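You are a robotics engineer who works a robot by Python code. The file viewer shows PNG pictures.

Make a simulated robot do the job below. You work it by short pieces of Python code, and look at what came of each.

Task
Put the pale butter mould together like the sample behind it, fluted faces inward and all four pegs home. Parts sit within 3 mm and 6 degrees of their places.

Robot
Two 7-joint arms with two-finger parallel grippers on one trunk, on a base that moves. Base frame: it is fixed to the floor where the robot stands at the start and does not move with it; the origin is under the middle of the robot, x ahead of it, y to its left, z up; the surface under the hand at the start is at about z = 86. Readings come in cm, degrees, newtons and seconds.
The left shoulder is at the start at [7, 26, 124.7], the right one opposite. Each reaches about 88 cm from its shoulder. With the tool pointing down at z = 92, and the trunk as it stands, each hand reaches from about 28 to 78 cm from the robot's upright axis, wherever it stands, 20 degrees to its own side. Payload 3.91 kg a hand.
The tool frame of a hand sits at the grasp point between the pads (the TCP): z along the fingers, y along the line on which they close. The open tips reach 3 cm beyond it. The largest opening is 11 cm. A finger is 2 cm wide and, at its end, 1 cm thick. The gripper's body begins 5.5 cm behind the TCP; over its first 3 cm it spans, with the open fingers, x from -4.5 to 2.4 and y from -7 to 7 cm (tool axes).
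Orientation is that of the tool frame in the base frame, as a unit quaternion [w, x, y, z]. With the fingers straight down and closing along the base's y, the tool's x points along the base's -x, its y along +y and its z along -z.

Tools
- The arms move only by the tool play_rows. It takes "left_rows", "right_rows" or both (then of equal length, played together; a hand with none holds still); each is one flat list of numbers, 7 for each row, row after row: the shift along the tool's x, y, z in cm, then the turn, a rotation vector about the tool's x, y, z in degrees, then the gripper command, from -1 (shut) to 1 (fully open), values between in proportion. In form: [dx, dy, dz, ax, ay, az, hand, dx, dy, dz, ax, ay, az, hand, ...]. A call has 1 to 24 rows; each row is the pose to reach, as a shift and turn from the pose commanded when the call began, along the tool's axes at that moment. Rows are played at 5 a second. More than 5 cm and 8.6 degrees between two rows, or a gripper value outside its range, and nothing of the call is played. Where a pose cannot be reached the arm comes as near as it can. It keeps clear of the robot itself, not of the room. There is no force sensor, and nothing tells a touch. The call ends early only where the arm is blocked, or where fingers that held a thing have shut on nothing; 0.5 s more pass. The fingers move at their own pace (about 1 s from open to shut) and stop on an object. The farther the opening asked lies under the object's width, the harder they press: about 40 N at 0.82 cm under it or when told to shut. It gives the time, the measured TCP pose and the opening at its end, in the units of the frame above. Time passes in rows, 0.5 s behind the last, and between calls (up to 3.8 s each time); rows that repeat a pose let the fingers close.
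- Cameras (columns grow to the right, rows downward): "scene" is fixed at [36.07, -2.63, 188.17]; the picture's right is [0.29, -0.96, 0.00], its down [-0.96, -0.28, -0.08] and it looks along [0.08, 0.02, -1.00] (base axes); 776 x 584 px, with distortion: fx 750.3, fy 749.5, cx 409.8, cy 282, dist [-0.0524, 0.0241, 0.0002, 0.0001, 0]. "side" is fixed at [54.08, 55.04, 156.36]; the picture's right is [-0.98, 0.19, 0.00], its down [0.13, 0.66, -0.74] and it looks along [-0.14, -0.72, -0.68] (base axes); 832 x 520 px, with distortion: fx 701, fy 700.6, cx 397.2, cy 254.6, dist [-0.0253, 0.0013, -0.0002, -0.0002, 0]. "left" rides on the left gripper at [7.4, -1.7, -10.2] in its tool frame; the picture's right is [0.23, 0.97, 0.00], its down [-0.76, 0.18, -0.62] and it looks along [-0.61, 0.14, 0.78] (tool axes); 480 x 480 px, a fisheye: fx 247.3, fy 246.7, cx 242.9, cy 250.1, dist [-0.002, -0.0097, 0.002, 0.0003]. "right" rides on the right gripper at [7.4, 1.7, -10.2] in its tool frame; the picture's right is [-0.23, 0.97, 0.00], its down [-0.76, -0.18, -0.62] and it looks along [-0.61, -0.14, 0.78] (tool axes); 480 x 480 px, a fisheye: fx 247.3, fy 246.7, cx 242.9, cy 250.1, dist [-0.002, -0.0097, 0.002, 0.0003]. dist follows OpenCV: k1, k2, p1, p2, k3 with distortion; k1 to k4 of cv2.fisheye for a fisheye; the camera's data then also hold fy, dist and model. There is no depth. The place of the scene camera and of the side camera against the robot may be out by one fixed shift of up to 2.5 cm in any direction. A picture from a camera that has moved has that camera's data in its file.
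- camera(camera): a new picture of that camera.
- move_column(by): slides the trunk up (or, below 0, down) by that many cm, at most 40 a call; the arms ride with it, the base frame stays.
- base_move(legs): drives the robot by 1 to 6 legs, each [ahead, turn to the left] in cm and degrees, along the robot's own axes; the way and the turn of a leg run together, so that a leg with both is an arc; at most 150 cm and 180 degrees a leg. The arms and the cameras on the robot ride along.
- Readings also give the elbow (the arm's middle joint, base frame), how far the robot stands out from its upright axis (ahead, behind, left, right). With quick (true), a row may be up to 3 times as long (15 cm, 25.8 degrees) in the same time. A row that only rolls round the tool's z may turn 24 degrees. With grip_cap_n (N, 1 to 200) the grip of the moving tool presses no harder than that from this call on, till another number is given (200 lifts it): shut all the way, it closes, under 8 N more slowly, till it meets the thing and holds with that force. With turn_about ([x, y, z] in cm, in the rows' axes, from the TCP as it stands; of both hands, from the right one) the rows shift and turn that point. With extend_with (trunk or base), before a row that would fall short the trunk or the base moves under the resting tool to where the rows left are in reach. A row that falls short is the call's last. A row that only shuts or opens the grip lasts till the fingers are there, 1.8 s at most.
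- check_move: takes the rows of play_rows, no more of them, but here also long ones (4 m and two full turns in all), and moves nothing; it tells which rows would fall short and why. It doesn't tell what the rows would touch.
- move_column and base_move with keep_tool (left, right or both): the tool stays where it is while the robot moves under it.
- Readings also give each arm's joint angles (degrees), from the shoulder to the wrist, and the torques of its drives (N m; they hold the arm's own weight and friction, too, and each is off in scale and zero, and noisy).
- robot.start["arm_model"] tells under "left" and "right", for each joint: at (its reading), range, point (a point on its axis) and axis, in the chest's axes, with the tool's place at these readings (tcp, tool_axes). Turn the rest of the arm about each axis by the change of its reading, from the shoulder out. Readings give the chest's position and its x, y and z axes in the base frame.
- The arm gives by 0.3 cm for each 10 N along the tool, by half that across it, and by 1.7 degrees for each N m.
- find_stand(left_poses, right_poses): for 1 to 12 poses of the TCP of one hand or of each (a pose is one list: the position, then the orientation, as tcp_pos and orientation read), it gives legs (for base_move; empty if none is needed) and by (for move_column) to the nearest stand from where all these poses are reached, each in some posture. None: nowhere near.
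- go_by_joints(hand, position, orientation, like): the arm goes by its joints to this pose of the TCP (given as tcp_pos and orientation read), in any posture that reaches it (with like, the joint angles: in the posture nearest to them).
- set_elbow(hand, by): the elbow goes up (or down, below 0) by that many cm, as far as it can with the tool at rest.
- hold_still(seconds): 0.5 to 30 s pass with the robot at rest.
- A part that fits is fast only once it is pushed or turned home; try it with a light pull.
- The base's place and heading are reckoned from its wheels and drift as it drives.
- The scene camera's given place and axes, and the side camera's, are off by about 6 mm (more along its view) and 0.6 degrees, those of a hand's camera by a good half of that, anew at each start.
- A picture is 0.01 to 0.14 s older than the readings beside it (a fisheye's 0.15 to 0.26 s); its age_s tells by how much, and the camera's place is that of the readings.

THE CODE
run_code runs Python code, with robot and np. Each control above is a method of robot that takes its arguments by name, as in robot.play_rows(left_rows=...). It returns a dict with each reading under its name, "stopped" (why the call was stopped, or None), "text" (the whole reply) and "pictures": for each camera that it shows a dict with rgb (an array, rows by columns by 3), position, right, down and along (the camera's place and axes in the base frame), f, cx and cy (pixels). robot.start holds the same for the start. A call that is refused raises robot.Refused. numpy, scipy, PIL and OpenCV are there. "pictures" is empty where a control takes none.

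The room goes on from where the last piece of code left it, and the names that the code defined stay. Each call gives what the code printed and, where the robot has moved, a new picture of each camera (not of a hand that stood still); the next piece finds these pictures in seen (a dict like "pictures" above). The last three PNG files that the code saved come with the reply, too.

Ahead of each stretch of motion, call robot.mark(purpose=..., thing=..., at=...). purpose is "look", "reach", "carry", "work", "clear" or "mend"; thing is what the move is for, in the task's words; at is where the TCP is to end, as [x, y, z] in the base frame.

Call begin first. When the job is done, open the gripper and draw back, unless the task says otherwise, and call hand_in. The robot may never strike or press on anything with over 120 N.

Request:
begin()

```text
The code runs in /workdir/runs/start0.
time: 0.0
left_tcp_pos: [31.14, 5.73, 121.11]
left_orientation: [0.0, 0.0, 1.0, 0.001]
left_finger_gap: 11.0
left_joint angles: [140.6, 11.6, -95.0, 129.9, -57.6, 40.1, -141.9]
left_joint torques: [8.45, 2.69, 3.98, -3.04, -0.1, -0.15, -0.17]
left_elbow: [31.12, 30.58, 153.42]
right_tcp_pos: [50.67, -34.8, 111.76]
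right_orientation: [0.001, 0.0, 1.0, 0.0]
right_finger_gap: 10.99
right_joint angles: [122.5, 44.1, -114.5, 104.1, -83.6, 21.8, 146.2]
right_joint torques: [19.41, -5.37, 4.82, 1.54, 0.05, -0.19, 0.08]
right_elbow: [32.05, -50.41, 139.1]
trunk travel left (down, up): [-75.7, 18.3]
robot x, y, heading: [0.13, 0.25, -0.1]
stands out: [56.0, 28.4, 37.7, 58.3]
chest position: [-0.05, -0.06, 124.72]
chest axes: [[1.0, 0.0, -0.0002], [0.0, 1.0, 0.0001], [0.0002, -0.0001, 1.0]]
at 0 s; pictures: scene, right, left, side
```

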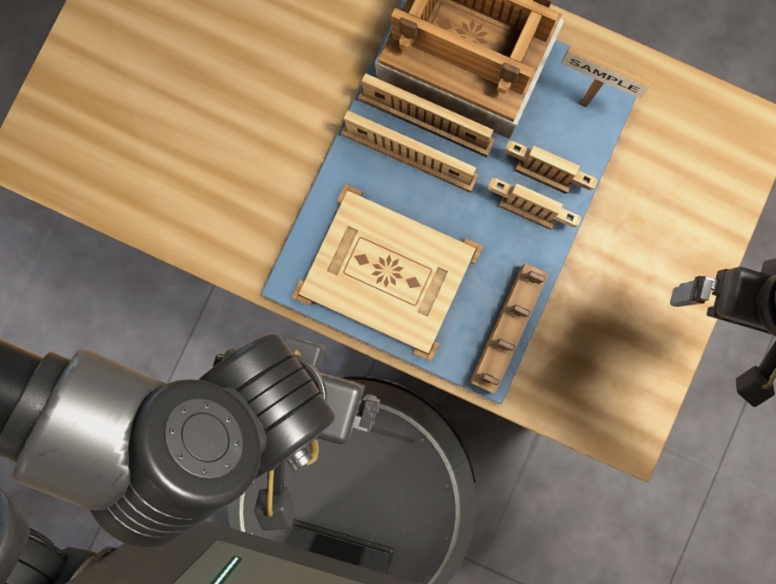

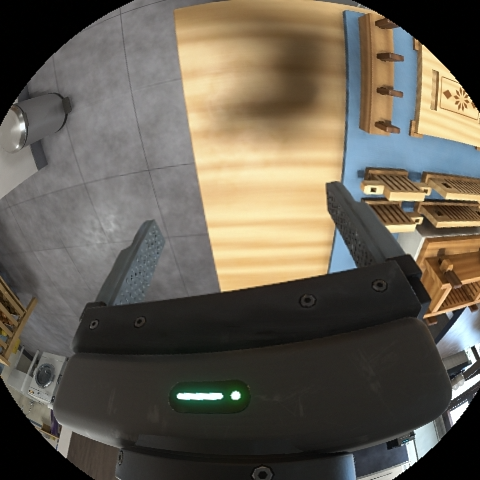

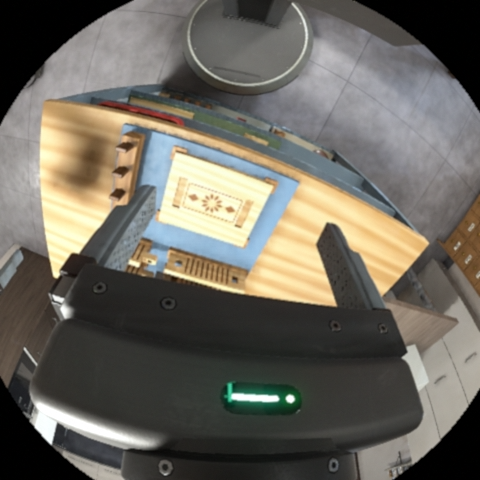

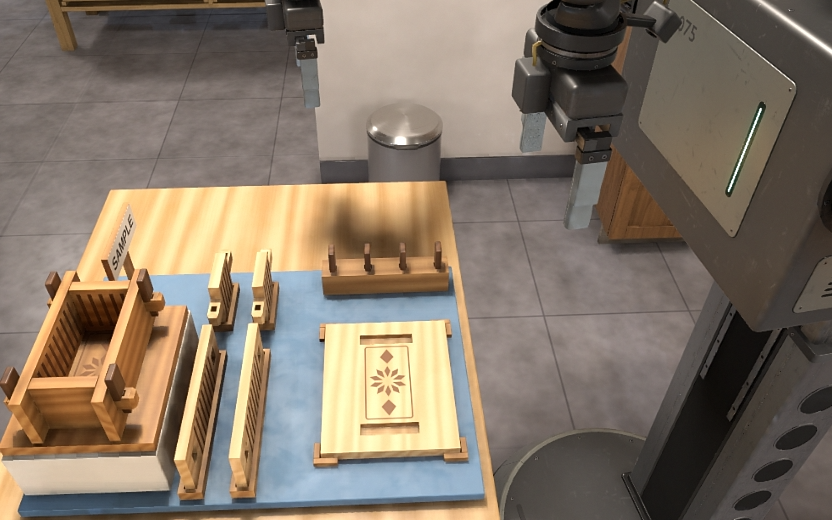

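```python
import numpy as np, cv2
from PIL import Image
P=robot.start['pictures']
print(robot.start.keys())
for k,v in P.items():
    print(k,{a:(b if a!='rgb' else b.shape) for a,b in v.items()})
def crop(img,x0,y0,x1,y1,s,name):
    c=img[y0:y1,x0:x1]
    c=cv2.resize(c,None,fx=s,fy=s,interpolation=cv2.INTER_CUBIC)
    Image.fromarray(c).save(name)
crop(P['scene']['rgb'],330,0,660,240,4,'a.png')
crop(P['side']['rgb'],0,230,300,520,4,'b.png')
crop(P['side']['rgb'],280,220,500,480,4,'c.png')
print(robot.start['arm_model'])
```

```text
dict_keys(['stopped', 'text', 'time', 'left_tcp_pos', 'left_orientation', 'left_finger_gap', 'left_joint angles', 'left_joint torques', 'left_elbow', 'right_tcp_pos', 'right_orientation', 'right_finger_gap', 'right_joint angles', 'right_joint torques', 'right_elbow', 'trunk travel left (down, up)', 'robot x, y, heading', 'stands out', 'chest position', 'chest axes', 'pictures', 'arm_model'])
scene {'position': array([ 36.07,  -2.63, 188.17]), 'right': array([ 0.2856, -0.9583,  0.    ]), 'down': array([-0.9553, -0.2847, -0.0796]), 'along': array([ 0.0763,  0.0227, -0.9968]), 'f': 750.3, 'cx': 409.8, 'cy': 282.0, 'fy': 749.5, 'dist': array([-0.0524,  0.0241,  0.0002,  0.0001,  0.    ]), 'model': 'radial', 'age_s': 0.111, 'rgb': (584, 776, 3)}
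right {'position': array([ 43.36, -33.34, 122.15]), 'right': array([ 0.2272,  0.9738, -0.0012]), 'down': array([ 0.7632, -0.1773,  0.6214]), 'along': array([ 0.6049, -0.1421, -0.7835]), 'f': 247.3, 'cx': 242.9, 'cy': 250.1, 'fy': 246.7, 'dist': array([-0.002 , -0.0097,  0.002 ,  0.0003]), 'model': 'fisheye', 'age_s': 0.158, 'rgb': (480, 480, 3)}
left {'position': array([ 23.76,   3.98, 131.44]), 'right': array([-2.284e-01,  9.735e-01,  4.000e-04]), 'down': array([0.7612, 0.1784, 0.6235]), 'along': array([ 0.607 ,  0.1427, -0.7818]), 'f': 247.3, 'cx': 242.9, 'cy': 250.1, 'fy': 246.7, 'dist': array([-0.002 , -0.0097,  0.002 ,  0.0003]), 'model': 'fisheye', 'age_s': 0.188, 'rgb': (480, 480, 3)}
side {'position': array([ 54.08,  55.04, 156.36]), 'right': array([-0.982 ,  0.1889,  0.    ]), 'down': array([ 0.1278,  0.6645, -0.7363]), 'along': array([-0.139 , -0.723 , -0.6767]), 'f': 701.0, 'cx': 397.2, 'cy': 254.6, 'fy': 700.6, 'dist': array([-0.0253,  0.0013, -0.0002, -0.0002,  0.    ]), 'model': 'radial', 'age_s': 0.104, 'rgb': (520, 832, 3)}
{'left': {'at': [140.55, 11.59, -94.98, 129.94, -57.65, 40.07, -141.86], 'range': [[-66.0, 170.0], [-23.0, 147.0], [-147.0, 147.0], [2.0, 144.0], [-84.0, 84.0], [-115.0, 115.0], [-172.0, 172.0]], 'point': [[6.98, 18.8, 0.01], [6.98, 26.03, 0.0], [14.05, 28.31, 8.59], [31.13, 30.61, 28.94], [27.18, 8.78, 21.44], [31.11, 5.7, 15.51], [31.11, 5.7, 10.01]], 'axis': [[0.0, -1.0, 0.0001], [-0.7723, 0.0001, 0.6352], [-0.6223, -0.2009, -0.7565], [0.7583, 0.085, -0.6463], [-0.6018, 0.4724, -0.6439], [0.6175, 0.7866, 0.0], [-0.0001, 0.0001, 1.0]], 'slides': [False, False, False, False, False, False, False], 'tcp': [31.11, 5.7, -3.49], 'tool_axes': [[-1.0, -0.0001, -0.0001], [-0.0001, 1.0, -0.0001], [0.0001, -0.0001, -1.0]]}, 'right': {'at': [122.47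, 44.12, -114.49, 104.05, -83.65, 21.85, 146.19], 'range': [[-66.0, 170.0], [-23.0, 147.0], [-147.0, 147.0], [2.0, 144.0], [-84.0, 84.0], [-115.0, 115.0], [-172.0, 172.0]], 'point': [[6.98, -18.76, 0.01], [6.98, -26.0, 0.01], [13.86, -33.9, 4.39], [32.24, -50.31, 14.57], [48.27, -33.29, 13.34], [50.66, -34.89, 6.14], [50.66, -34.89, 0.64]], 'axis': [[0.0, -1.0, 0.0001], [0.5369, -0.0001, -0.8436], [0.6056, -0.6961, 0.3855], [-0.2452, 0.2977, 0.9226], [0.7713, -0.5167, 0.3717], [0.5566, 0.8308, -0.0002], [-0.0005, 0.0001, -1.0]], 'slides': [False, False, False, False, False, False, False], 'tcp': [50.65, -34.89, -12.86], 'tool_axes': [[-1.0, 0.0002, 0.0005], [0.0002, 1.0, 0.0001], [-0.0005, 0.0001, -1.0]]}}
at 0 s; pictures: a.png, b.png, c.png
```

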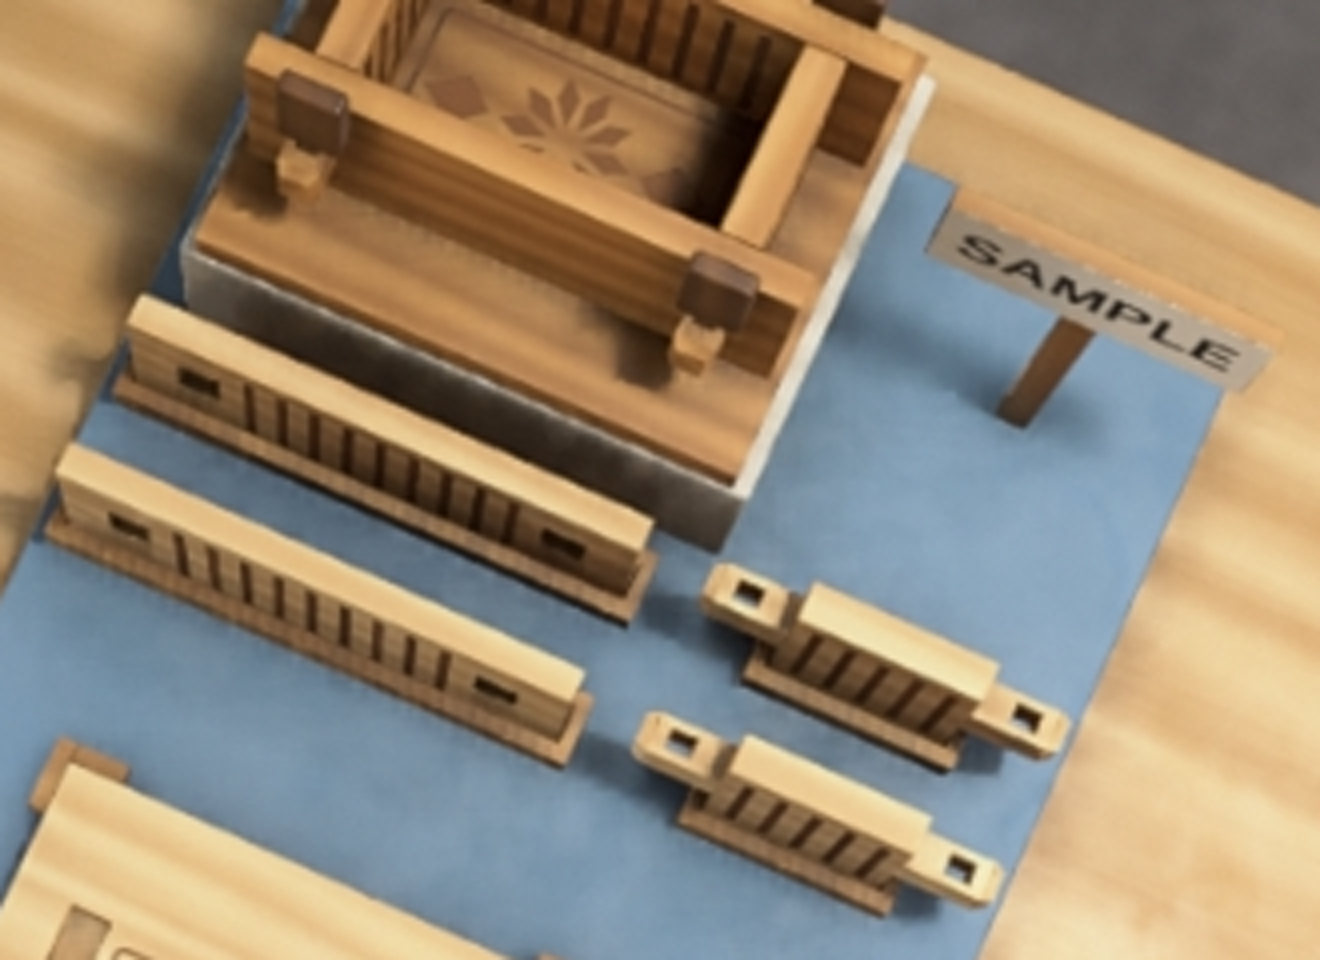

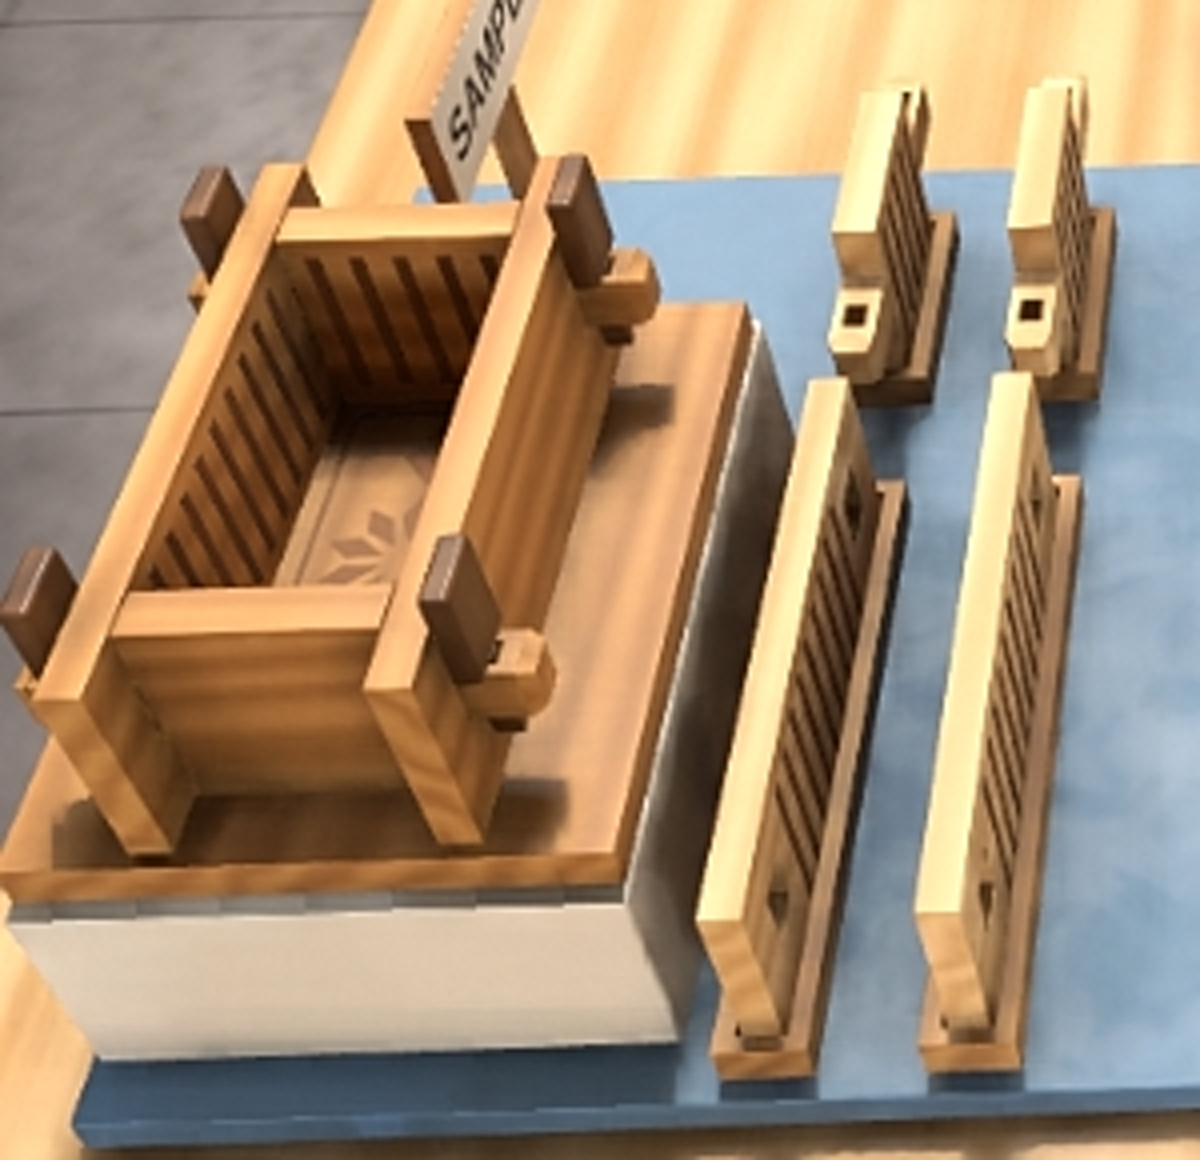

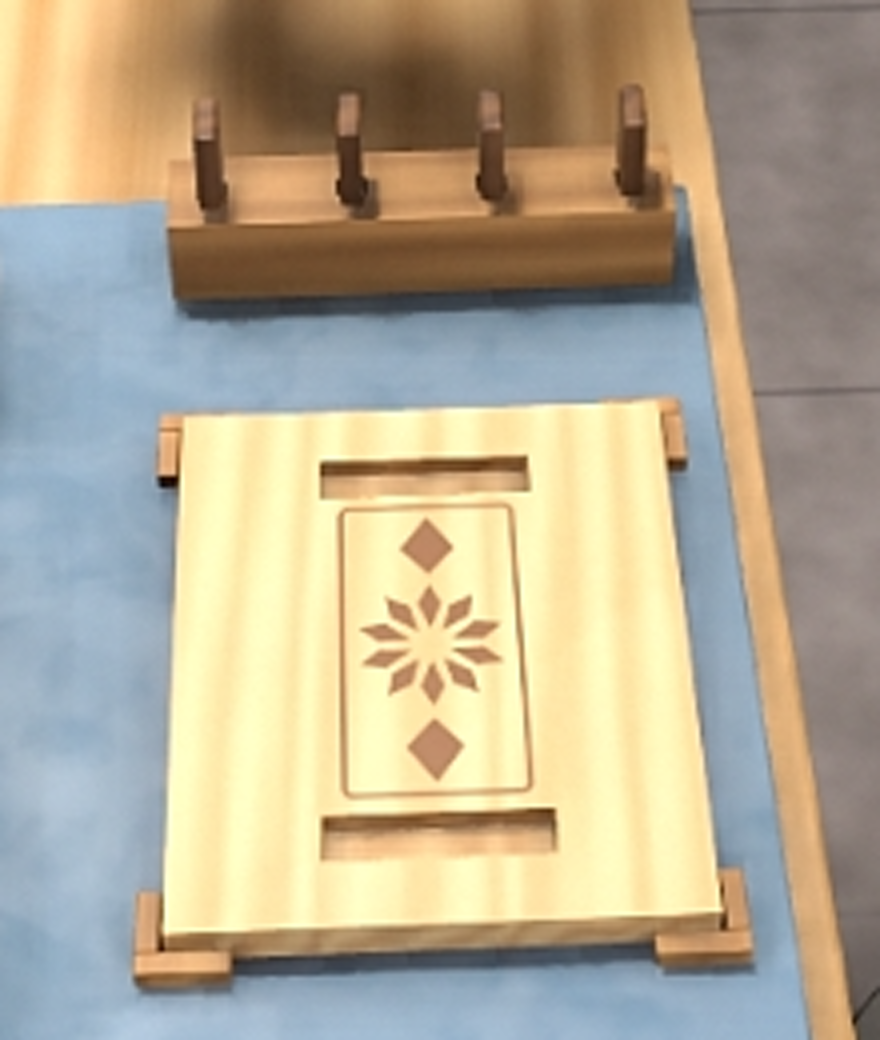

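```python
def grab(cam,n=6):
    ims=[];
    for i in range(n):
        r=robot.camera(camera=cam); p=r['pictures'][cam]; ims.append(p['rgb'].astype(np.float32))
    p=dict(p); p['std']=float(np.std(ims,axis=0).mean()); p['rgb']=np.clip(np.mean(ims,0)+.5,0,255).astype(np.uint8); return p
S0={c:grab(c) for c in ['scene','side','left','right']}
print({c:S0[c]['std'] for c in S0})
print(robot.camera(camera='scene')['text'])
def cropg(img,x0,y0,x1,y1,s,name,step=10):
    c=img[y0:y1,x0:x1]
    c=cv2.resize(c,None,fx=s,fy=s,interpolation=cv2.INTER_CUBIC).copy()
    for x in range((x0//step+1)*step,x1,step):
        X=int((x-x0+.5)*s); cv2.line(c,(X,0),(X,8),(255,0,0),1); cv2.putText(c,str(x),(X-12,20),cv2.FONT_HERSHEY_SIMPLEX,0.38,(255,0,0),1)
        for y in range((y0//step+1)*step,y1,step):
            Y=int((y-y0+.5)*s); cv2.circle(c,(X,Y),1,(255,0,0),-1)
    for y in range((y0//step+1)*step,y1,step):
        Y=int((y-y0+.5)*s); cv2.line(c,(0,Y),(8,Y),(255,0,0),1); cv2.putText(c,str(y),(10,Y+4),cv2.FONT_HERSHEY_SIMPLEX,0.38,(255,0,0),1)
    Image.fromarray(c).save(name)
cropg(S0['scene']['rgb'],280,170,560,410,5,'a.png')
cropg(S0['right']['rgb'],330,0,480,320,4,'b.png')
cropg(S0['left']['rgb'],90,110,310,300,6,'c.png')
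```

```text
{'scene': 0.6630827188491821, 'side': 0.6794021129608154, 'left': 5.092792987823486, 'right': 5.893314361572266}
taken
at 0 s; pictures: a.png, b.png, c.png
```

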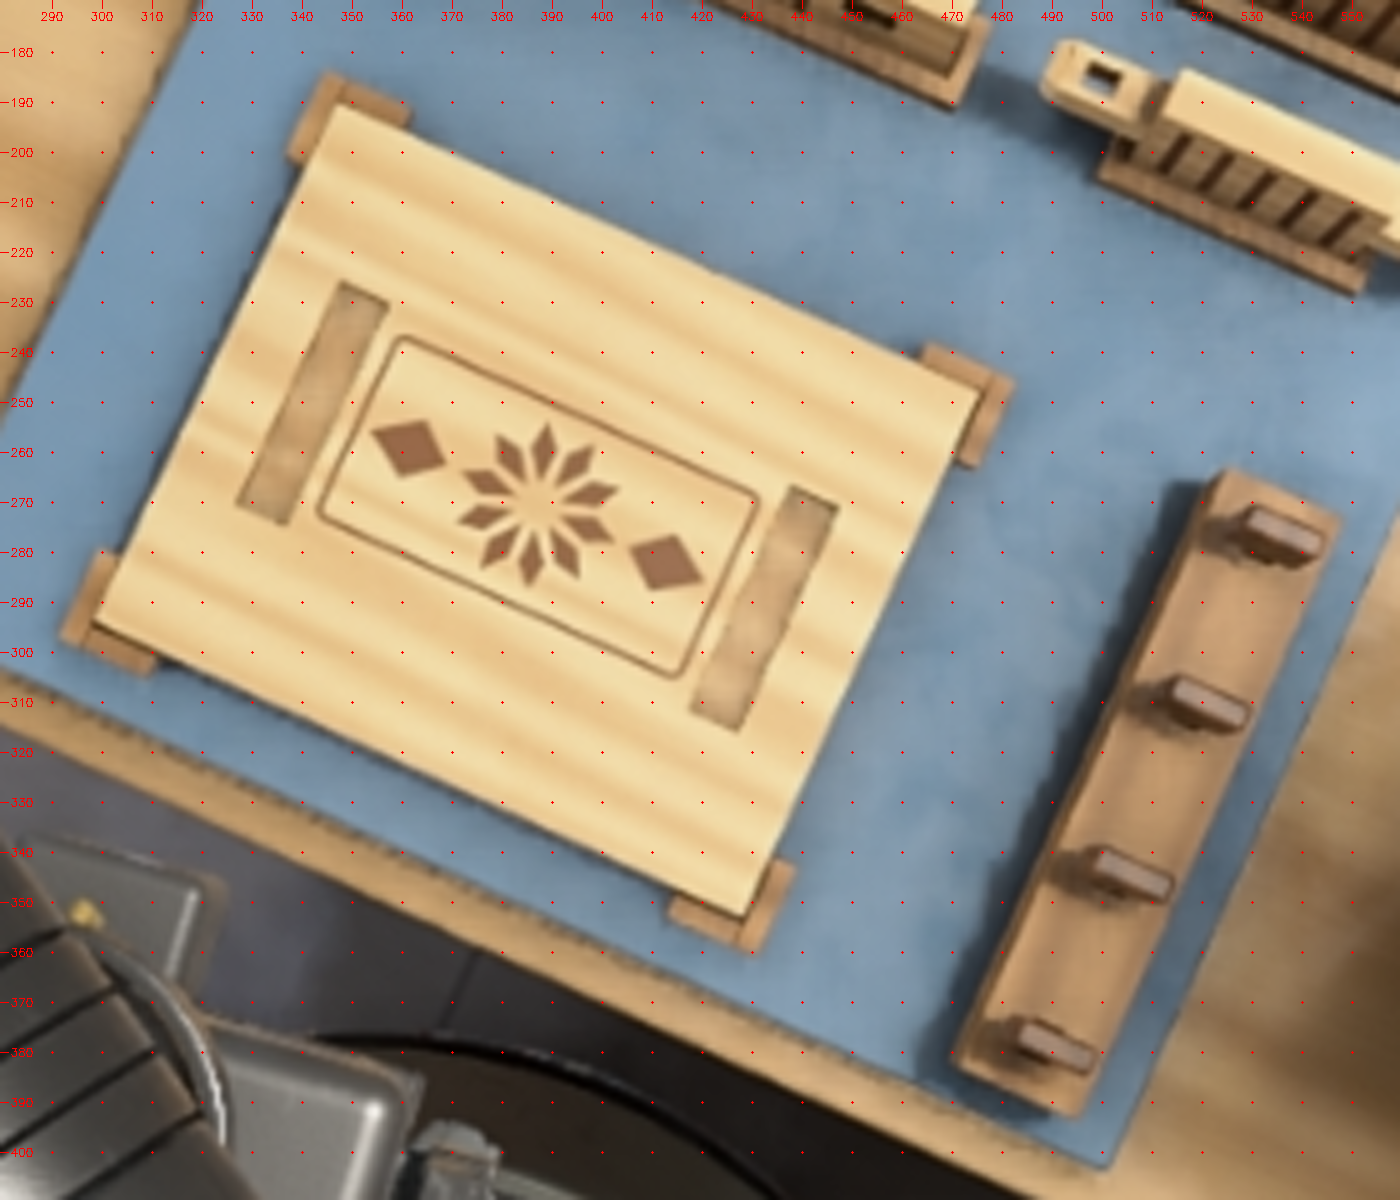

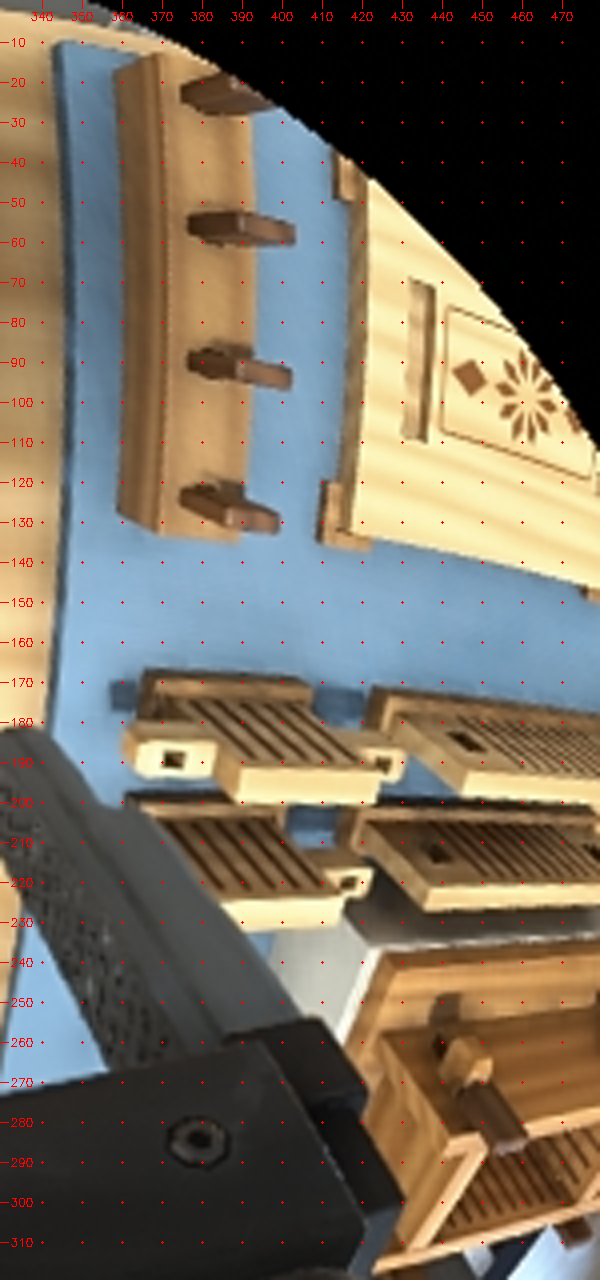

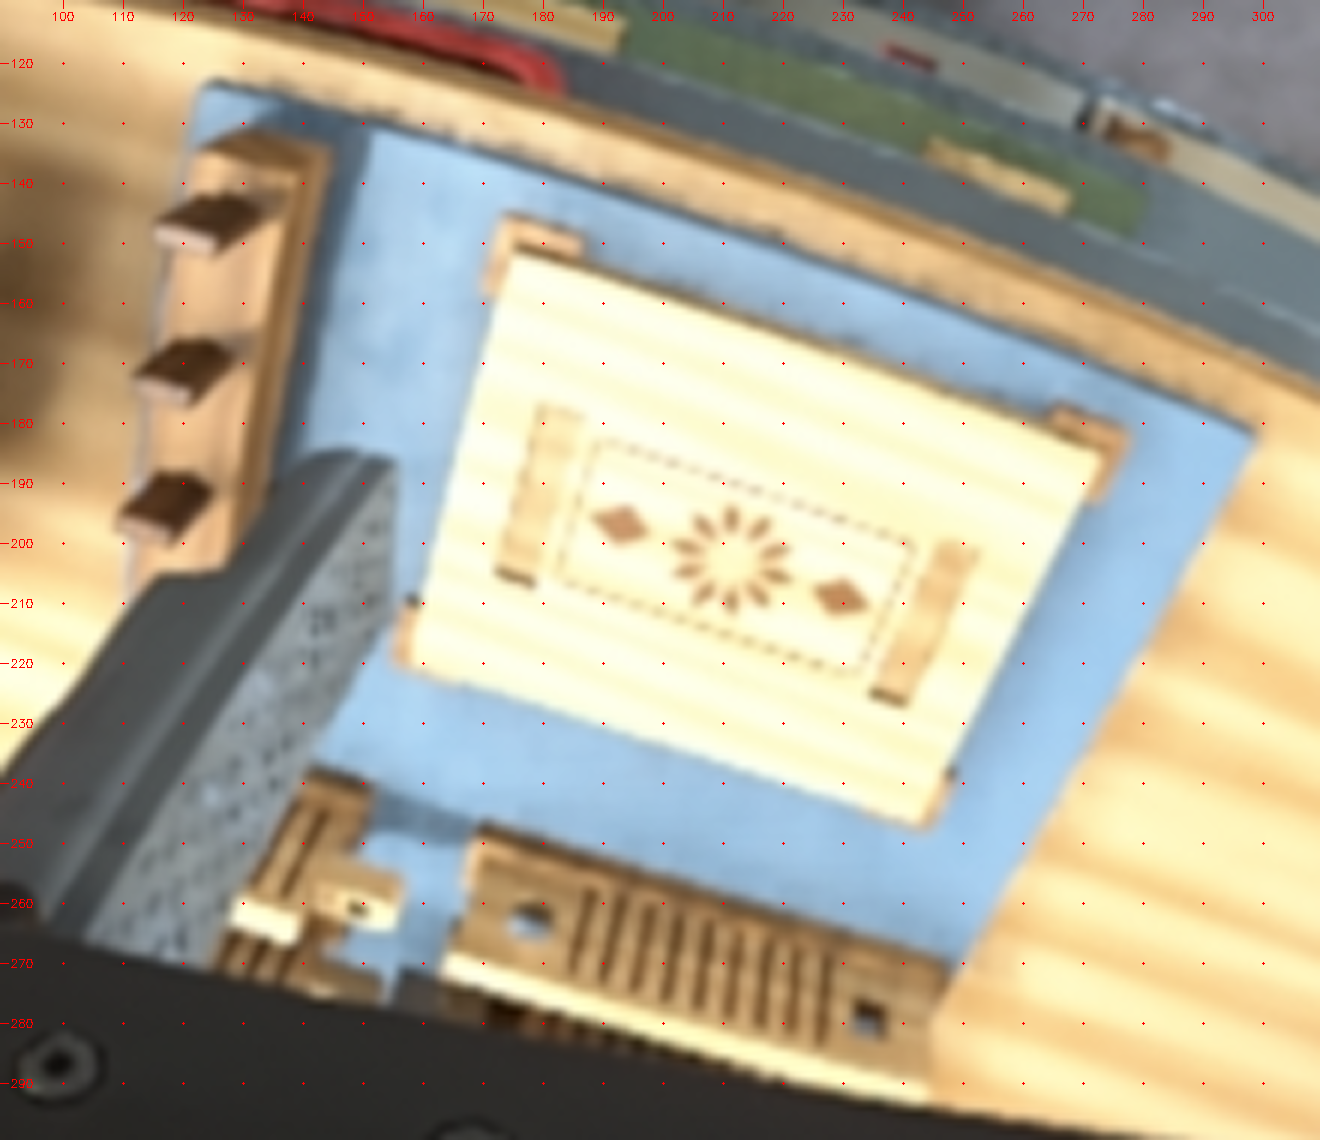

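```python
from scipy.spatial.transform import Rotation as Rot
from scipy.optimize import least_squares
def camR(p):
    R=np.array([p['right'],p['down'],p['along']],float)
    u,s,vt=np.linalg.svd(R); return u@vt
def proj(p,X):
    X=np.atleast_2d(np.asarray(X,float)); Xc=(X-p['position'])@camR(p).T
    d=p['dist']
    if p['model']=='fisheye':
        r=np.hypot(Xc[:,0],Xc[:,1]); th=np.arctan2(r,Xc[:,2])
        td=th*(1+d[0]*th**2+d[1]*th**4+d[2]*th**6+d[3]*th**8)
        x=Xc[:,0]/np.maximum(r,1e-9)*td; y=Xc[:,1]/np.maximum(r,1e-9)*td
    else:
        a=Xc[:,0]/Xc[:,2]; b=Xc[:,1]/Xc[:,2]; r2=a*a+b*b
        k=1+d[0]*r2+d[1]*r2**2+d[4]*r2**3
        x=a*k+2*d[2]*a*b+d[3]*(r2+2*a*a); y=b*k+d[2]*(r2+2*b*b)+2*d[3]*a*b
    return np.c_[x*p['f']+p['cx'],y*p['fy']+p['cy']]
def ray(p,uv):
    x=(uv[0]-p['cx'])/p['f']; y=(uv[1]-p['cy'])/p['fy']; d=p['dist']
    if p['model']=='fisheye':
        td=np.hypot(x,y); th=td
        for i in range(30): th=td/(1+d[0]*th**2+d[1]*th**4+d[2]*th**6+d[3]*th**8)
        v=np.array([x/td*np.sin(th),y/td*np.sin(th),np.cos(th)])
    else:
        a,b=x,y
        for i in range(30):
            r2=a*a+b*b;k=1+d[0]*r2+d[1]*r2**2+d[4]*r2**3
            a,b=(x-2*d[2]*a*b-d[3]*(r2+2*a*a))/k,(y-d[2]*(r2+2*b*b)-2*d[3]*a*b)/k
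        v=np.array([a,b,1]); v/=np.linalg.norm(v)
    return camR(p).T@v
def onz(p,uv,z):
    v=ray(p,uv); return p['position']+v*(z-p['position'][2])/v[2]
def tri(obs):
    A=np.zeros((3,3));b=np.zeros(3)
    for p,uv in obs:
        v=ray(p,uv);M=np.eye(3)-np.outer(v,v);A+=M;b+=M@p['position']
    X=np.linalg.solve(A,b)
    return X,[np.round(proj(p,X)[0]-uv,1) for p,uv in obs]
np.set_printoptions(precision=2,suppress=True,linewidth=150)
cropg(S0['side']['rgb'],305,230,480,475,5,'a.png')
cropg(S0['side']['rgb'],165,240,290,510,5,'b.png')
cropg(S0['scene']['rgb'],330,60,610,240,5,'c.png')
```

```text
at 0 s; pictures: a.png, b.png, c.png
```

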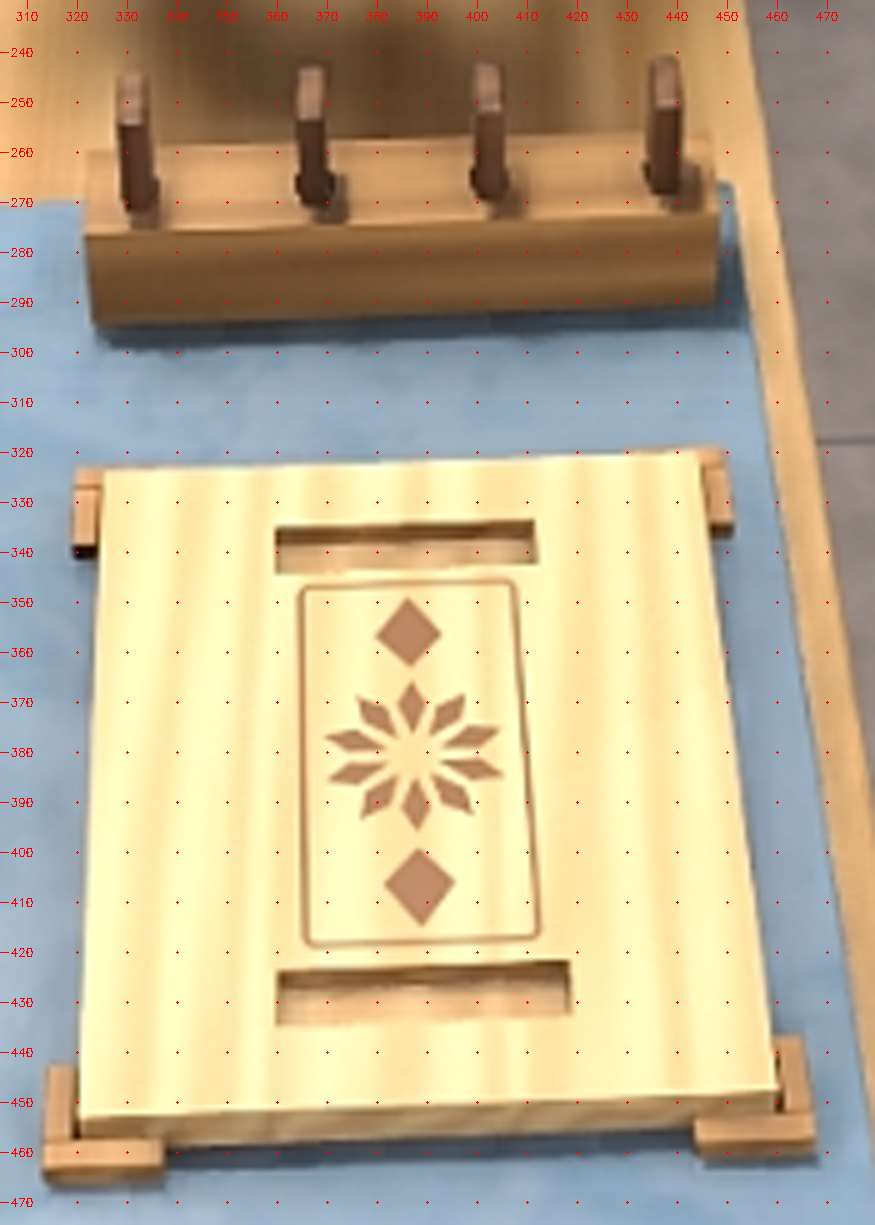

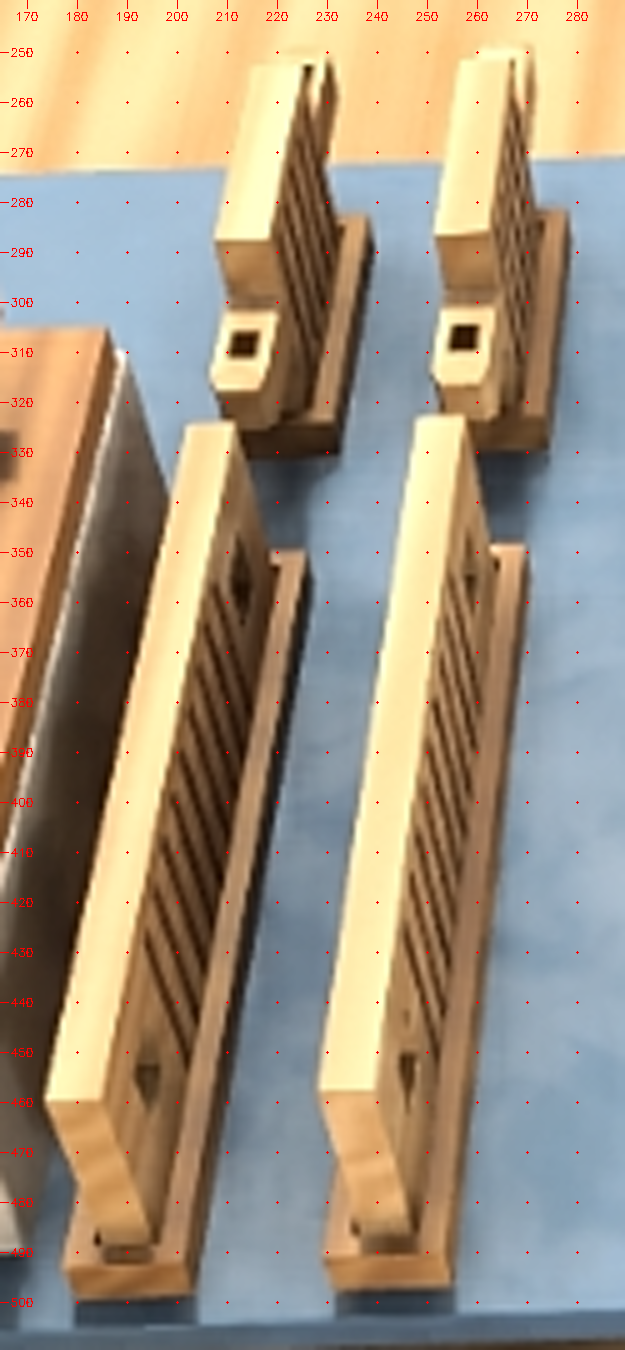

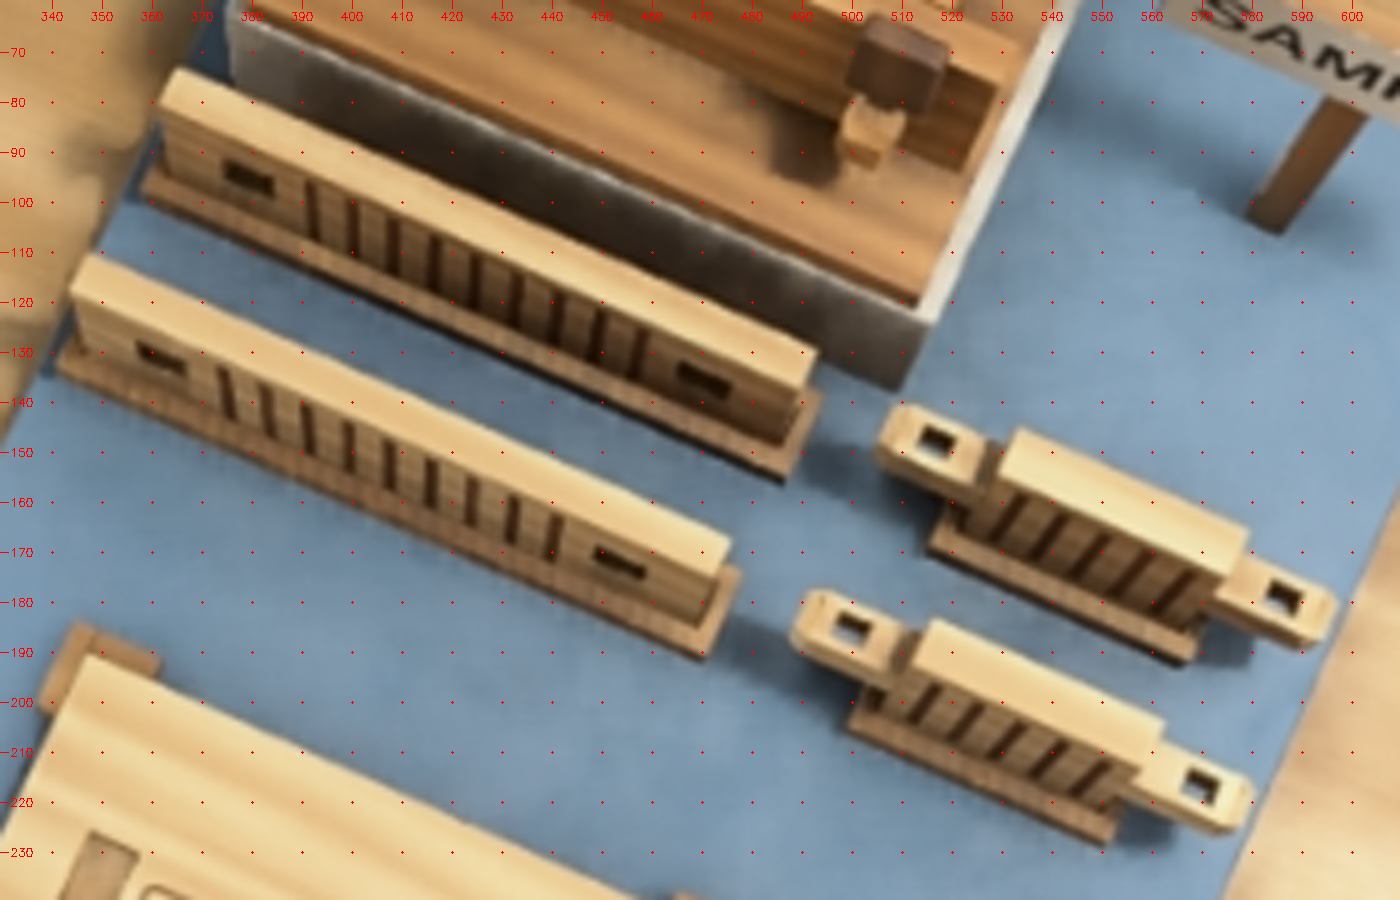

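```python
def C(x0,y0,s,d): return {k:np.array([x0+v[0]/s-.5,y0+v[1]/s-.5]) for k,v in d.items()}
OBS={}
OBS['scene']={**C(280,170,5,dict(bFL=(340,103),bFR=(981,393),bNR=(745,918),bNL=(94,619),gLfo=(341,281),gLfi=(391,301),gLni=(286,526),gLno=(235,505),gRfi=(791,485),gRfo=(841,506),gRno=(739,733),gRni=(689,710),dL=(409,447),dR=(666,562),star=(538,505),p1=(1286,527),p2=(1211,700),p3=(1136,872),p4=(1058,1043))),
 **C(330,60,5,dict(L2fl=(177,68),L2fr=(818,350),L2nr=(802,391),L2nl=(160,105),L1fl=(88,254),L1fr=(732,541),L1nr=(714,580),L1nl=(70,291),E2fl=(1019,427),E2fr=(1249,530),E2nr=(1229,577),E2nl=(998,472),E1fl=(933,618),E1fr=(1165,722),E1nr=(1143,768),E1nl=(911,663),E2hl=(937,441),E2hr=(1283,598),E1hl=(853,628),E1hr=(1201,787)))}
OBS['side']={**C(305,230,5,dict(bFR=(104,470),bNR=(699,451),bNL=(779,1089),bFL=(79,1117),gRfo=(275,527),gRno=(535,519),gRni=(538,564),gRfi=(275,574),gLfi=(277,970),gLni=(569,960),gLno=(573,1015),gLfo=(276,1026),dR=(408,633),star=(414,755),dL=(419,885),p1=(133,97),p2=(311,92),p3=(488,86),p4=(665,81))),
 **C(165,240,5,dict(L2fr=(186,424),L2nr=(234,422),L2nl=(103,1101),L2fl=(46,1100),L1fr=(416,417),L1nr=(463,415),L1nl=(375,1091),L1fl=(319,1092),E2fr=(251,66),E2nr=(303,65),E2nl=(271,239),E2fl=(215,240),E1fr=(459,60),E1nr=(511,58),E1nl=(491,232),E1fl=(435,235),E2hl=(245,343),E1hl=(464,337)))}
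OBS['left']=C(90,110,6,dict(bNR=(512,252),bNL=(1103,453),bFL=(922,826),bFR=(412,668),dR=(621,525),star=(731,560),dL=(841,598),gRno=(540,403),gRni=(583,414),gRfi=(534,588),gRfo=(495,576),gLni=(938,537),gLno=(980,550),gLfo=(906,708),gLfi=(869,696),p4=(186,238),p3=(162,388),p2=(143,528)))
OBS['right']=C(330,0,4,dict(bFR=(353,531),dR=(470,378),star=(526,397),gRno=(411,278),gRni=(436,287),gRfi=(428,444),gRfo=(403,438),p3=(268,232),p2=(264,375),p1=(252,519),E1nr=(241,767),E1nl=(379,770),E1fl=(375,803),E1fr=(232,803),E1hr=(173,759),E1hl=(383,764),E2hl=(348,882),L1nr=(468,769),L1fr=(461,796),L2nr=(432,884),L2fr=(424,909)))
names=sorted({k for o in OBS.values() for k in o})
X0={}
for n in names:
    o=[(S0[c],OBS[c][n]) for c in OBS if n in OBS[c]]
    if len(o)>1: X0[n]=tri(o)[0]
names=list(X0)
def adj(p,d):
    q=dict(p); R=camR(p)@Rot.from_rotvec(np.radians(d[3:6])).as_matrix().T
    q['position']=p['position']+d[:3]; q['right'],q['down'],q['along']=R; return q
cams=list(OBS)
def res(x):
    sh=x[:3]; r=[sh/1.5]; Xs=x[27:].reshape(-1,3)
    for i,c in enumerate(cams):
        d=x[3+6*i:9+6*i].copy(); fx=c in('scene','side')
        r.append(d/(np.array([.4]*3+[.4]*3) if fx else np.array([.2]*3+[.25]*3)))
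        if fx: d[:3]+=sh
        q=adj(S0[c],d); ks=[j for j,n in enumerate(names) if n in OBS[c]]
        r.append(((proj(q,Xs[ks])-np.array([OBS[c][names[j]] for j in ks]))/.4).ravel())
    return np.concatenate(r)
sol=least_squares(res,np.r_[np.zeros(27),np.array([X0[n] for n in names]).ravel()],loss='soft_l1')
x=sol.x; print(x[:3],x[3:27].reshape(4,6),np.sqrt(np.mean(sol.fun**2)))
X1=dict(zip(names,x[27:].reshape(-1,3)))
for n in names: print(n,X1[n],X0[n])
CAM={}
for i,c in enumerate(cams):
    d=x[3+6*i:9+6*i].copy()
    if c in('scene','side'): d[:3]+=x[:3]
    CAM[c]=adj(S0[c],d)
```

```text
[ 1.13 -0.62  1.18] [[ 0.05  0.12  0.21  0.23 -0.56 -0.27]
 [ 0.02 -0.17 -0.12  0.21  0.01  0.14]
 [-0.03 -0.03  0.15 -0.28  0.46  0.13]
 [ 0.01  0.04 -0.18 -0.05 -0.32 -0.09]] 0.5718591065263255
E1fl [ 61.65 -10.14  94.48] [60.41 -9.82 93.98]
E1fr [ 60.78 -16.73  94.35] [ 59.56 -16.4   93.85]
E1hl [61.26 -8.35 92.51] [60.02 -8.02 91.98]
E1hr [ 59.82 -18.31  92.44] [ 58.27 -18.25  93.06]
E1nl [ 60.31 -10.    94.42] [59.09 -9.69 93.86]
E1nr [ 59.42 -16.49  94.39] [ 58.21 -16.16  93.86]
E2fl [ 67.12 -10.96  94.49] [ 65.44 -10.75  93.18]
E2fr [ 66.22 -17.43  94.44] [ 64.54 -17.19  93.22]
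E2hl [66.73 -9.16 92.5 ] [65.44 -8.87 92.01]
E2nl [ 65.77 -10.76  94.48] [ 64.09 -10.55  93.17]
E2nr [ 64.87 -17.25  94.41] [ 63.19 -17.03  93.17]
L1fl [64.94 13.65 93.95] [63.29 13.83 92.25]
L1fr [62.37 -4.64 93.81] [61.11 -4.33 93.29]
L1nl [63.83 13.82 93.93] [62.18 13.99 92.22]
L1nr [61.21 -4.49 93.79] [59.97 -4.16 93.26]
L2fl [70.4  12.86 94.  ] [68.77 13.07 92.37]
L2fr [67.86 -5.41 93.83] [66.55 -5.13 93.34]
L2nl [69.31 13.01 93.9 ] [67.68 13.22 92.25]
L2nr [66.69 -5.29 93.8 ] [65.38 -4.99 93.3 ]
bFL [55.73 11.36 88.46] [54.35 11.72 88.93]
bFR [52.98 -7.69 88.39] [52.01 -7.28 88.45]
bNL [40.25 13.59 88.45] [39.18 13.89 88.44]
bNR [37.5  -5.54 88.27] [36.46 -5.03 88.43]
dL [47.19  6.73 88.49] [45.98  7.11 88.77]
dR [46.12 -0.84 88.37] [45.22 -0.46 88.32]
gLfi [50.83  8.38 88.42] [49.56  8.76 88.75]
gLfo [51.04  9.82 88.36] [49.76 10.16 88.68]
gLni [44.18  9.34 88.43] [43.06  9.67 88.66]
gLno [44.37 10.81 88.42] [43.24 11.11 88.61]
gRfi [49.11 -3.47 88.29] [48.19 -3.09 88.28]
gRfo [48.91 -4.93 88.37] [47.99 -4.53 88.32]
gRni [42.45 -2.54 88.29] [41.57 -2.15 88.21]
gRno [42.23 -4.   88.35] [41.37 -3.58 88.28]
p1 [ 50.9  -16.    93.79] [ 49.75 -15.62  93.11]
p2 [ 46.14 -15.32  93.81] [ 45.24 -14.87  93.67]
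p3 [ 41.41 -14.61  93.85] [ 40.52 -14.16  93.62]
p4 [ 36.65 -13.93  93.8 ] [ 35.59 -13.28  93.96]
star [46.63  2.91 88.36] [45.73  3.26 88.33]
at 0 s; pictures: none, as the robot has not moved
```

```python
cropg(S0['side']['rgb'],0,355,175,500,8,'a.png')
cropg(S0['side']['rgb'],30,255,205,375,8,'b.png')
cropg(S0['scene']['rgb'],370,0,570,145,7,'c.png')
```

```text
at 0 s; pictures: a.png, b.png, c.png
```

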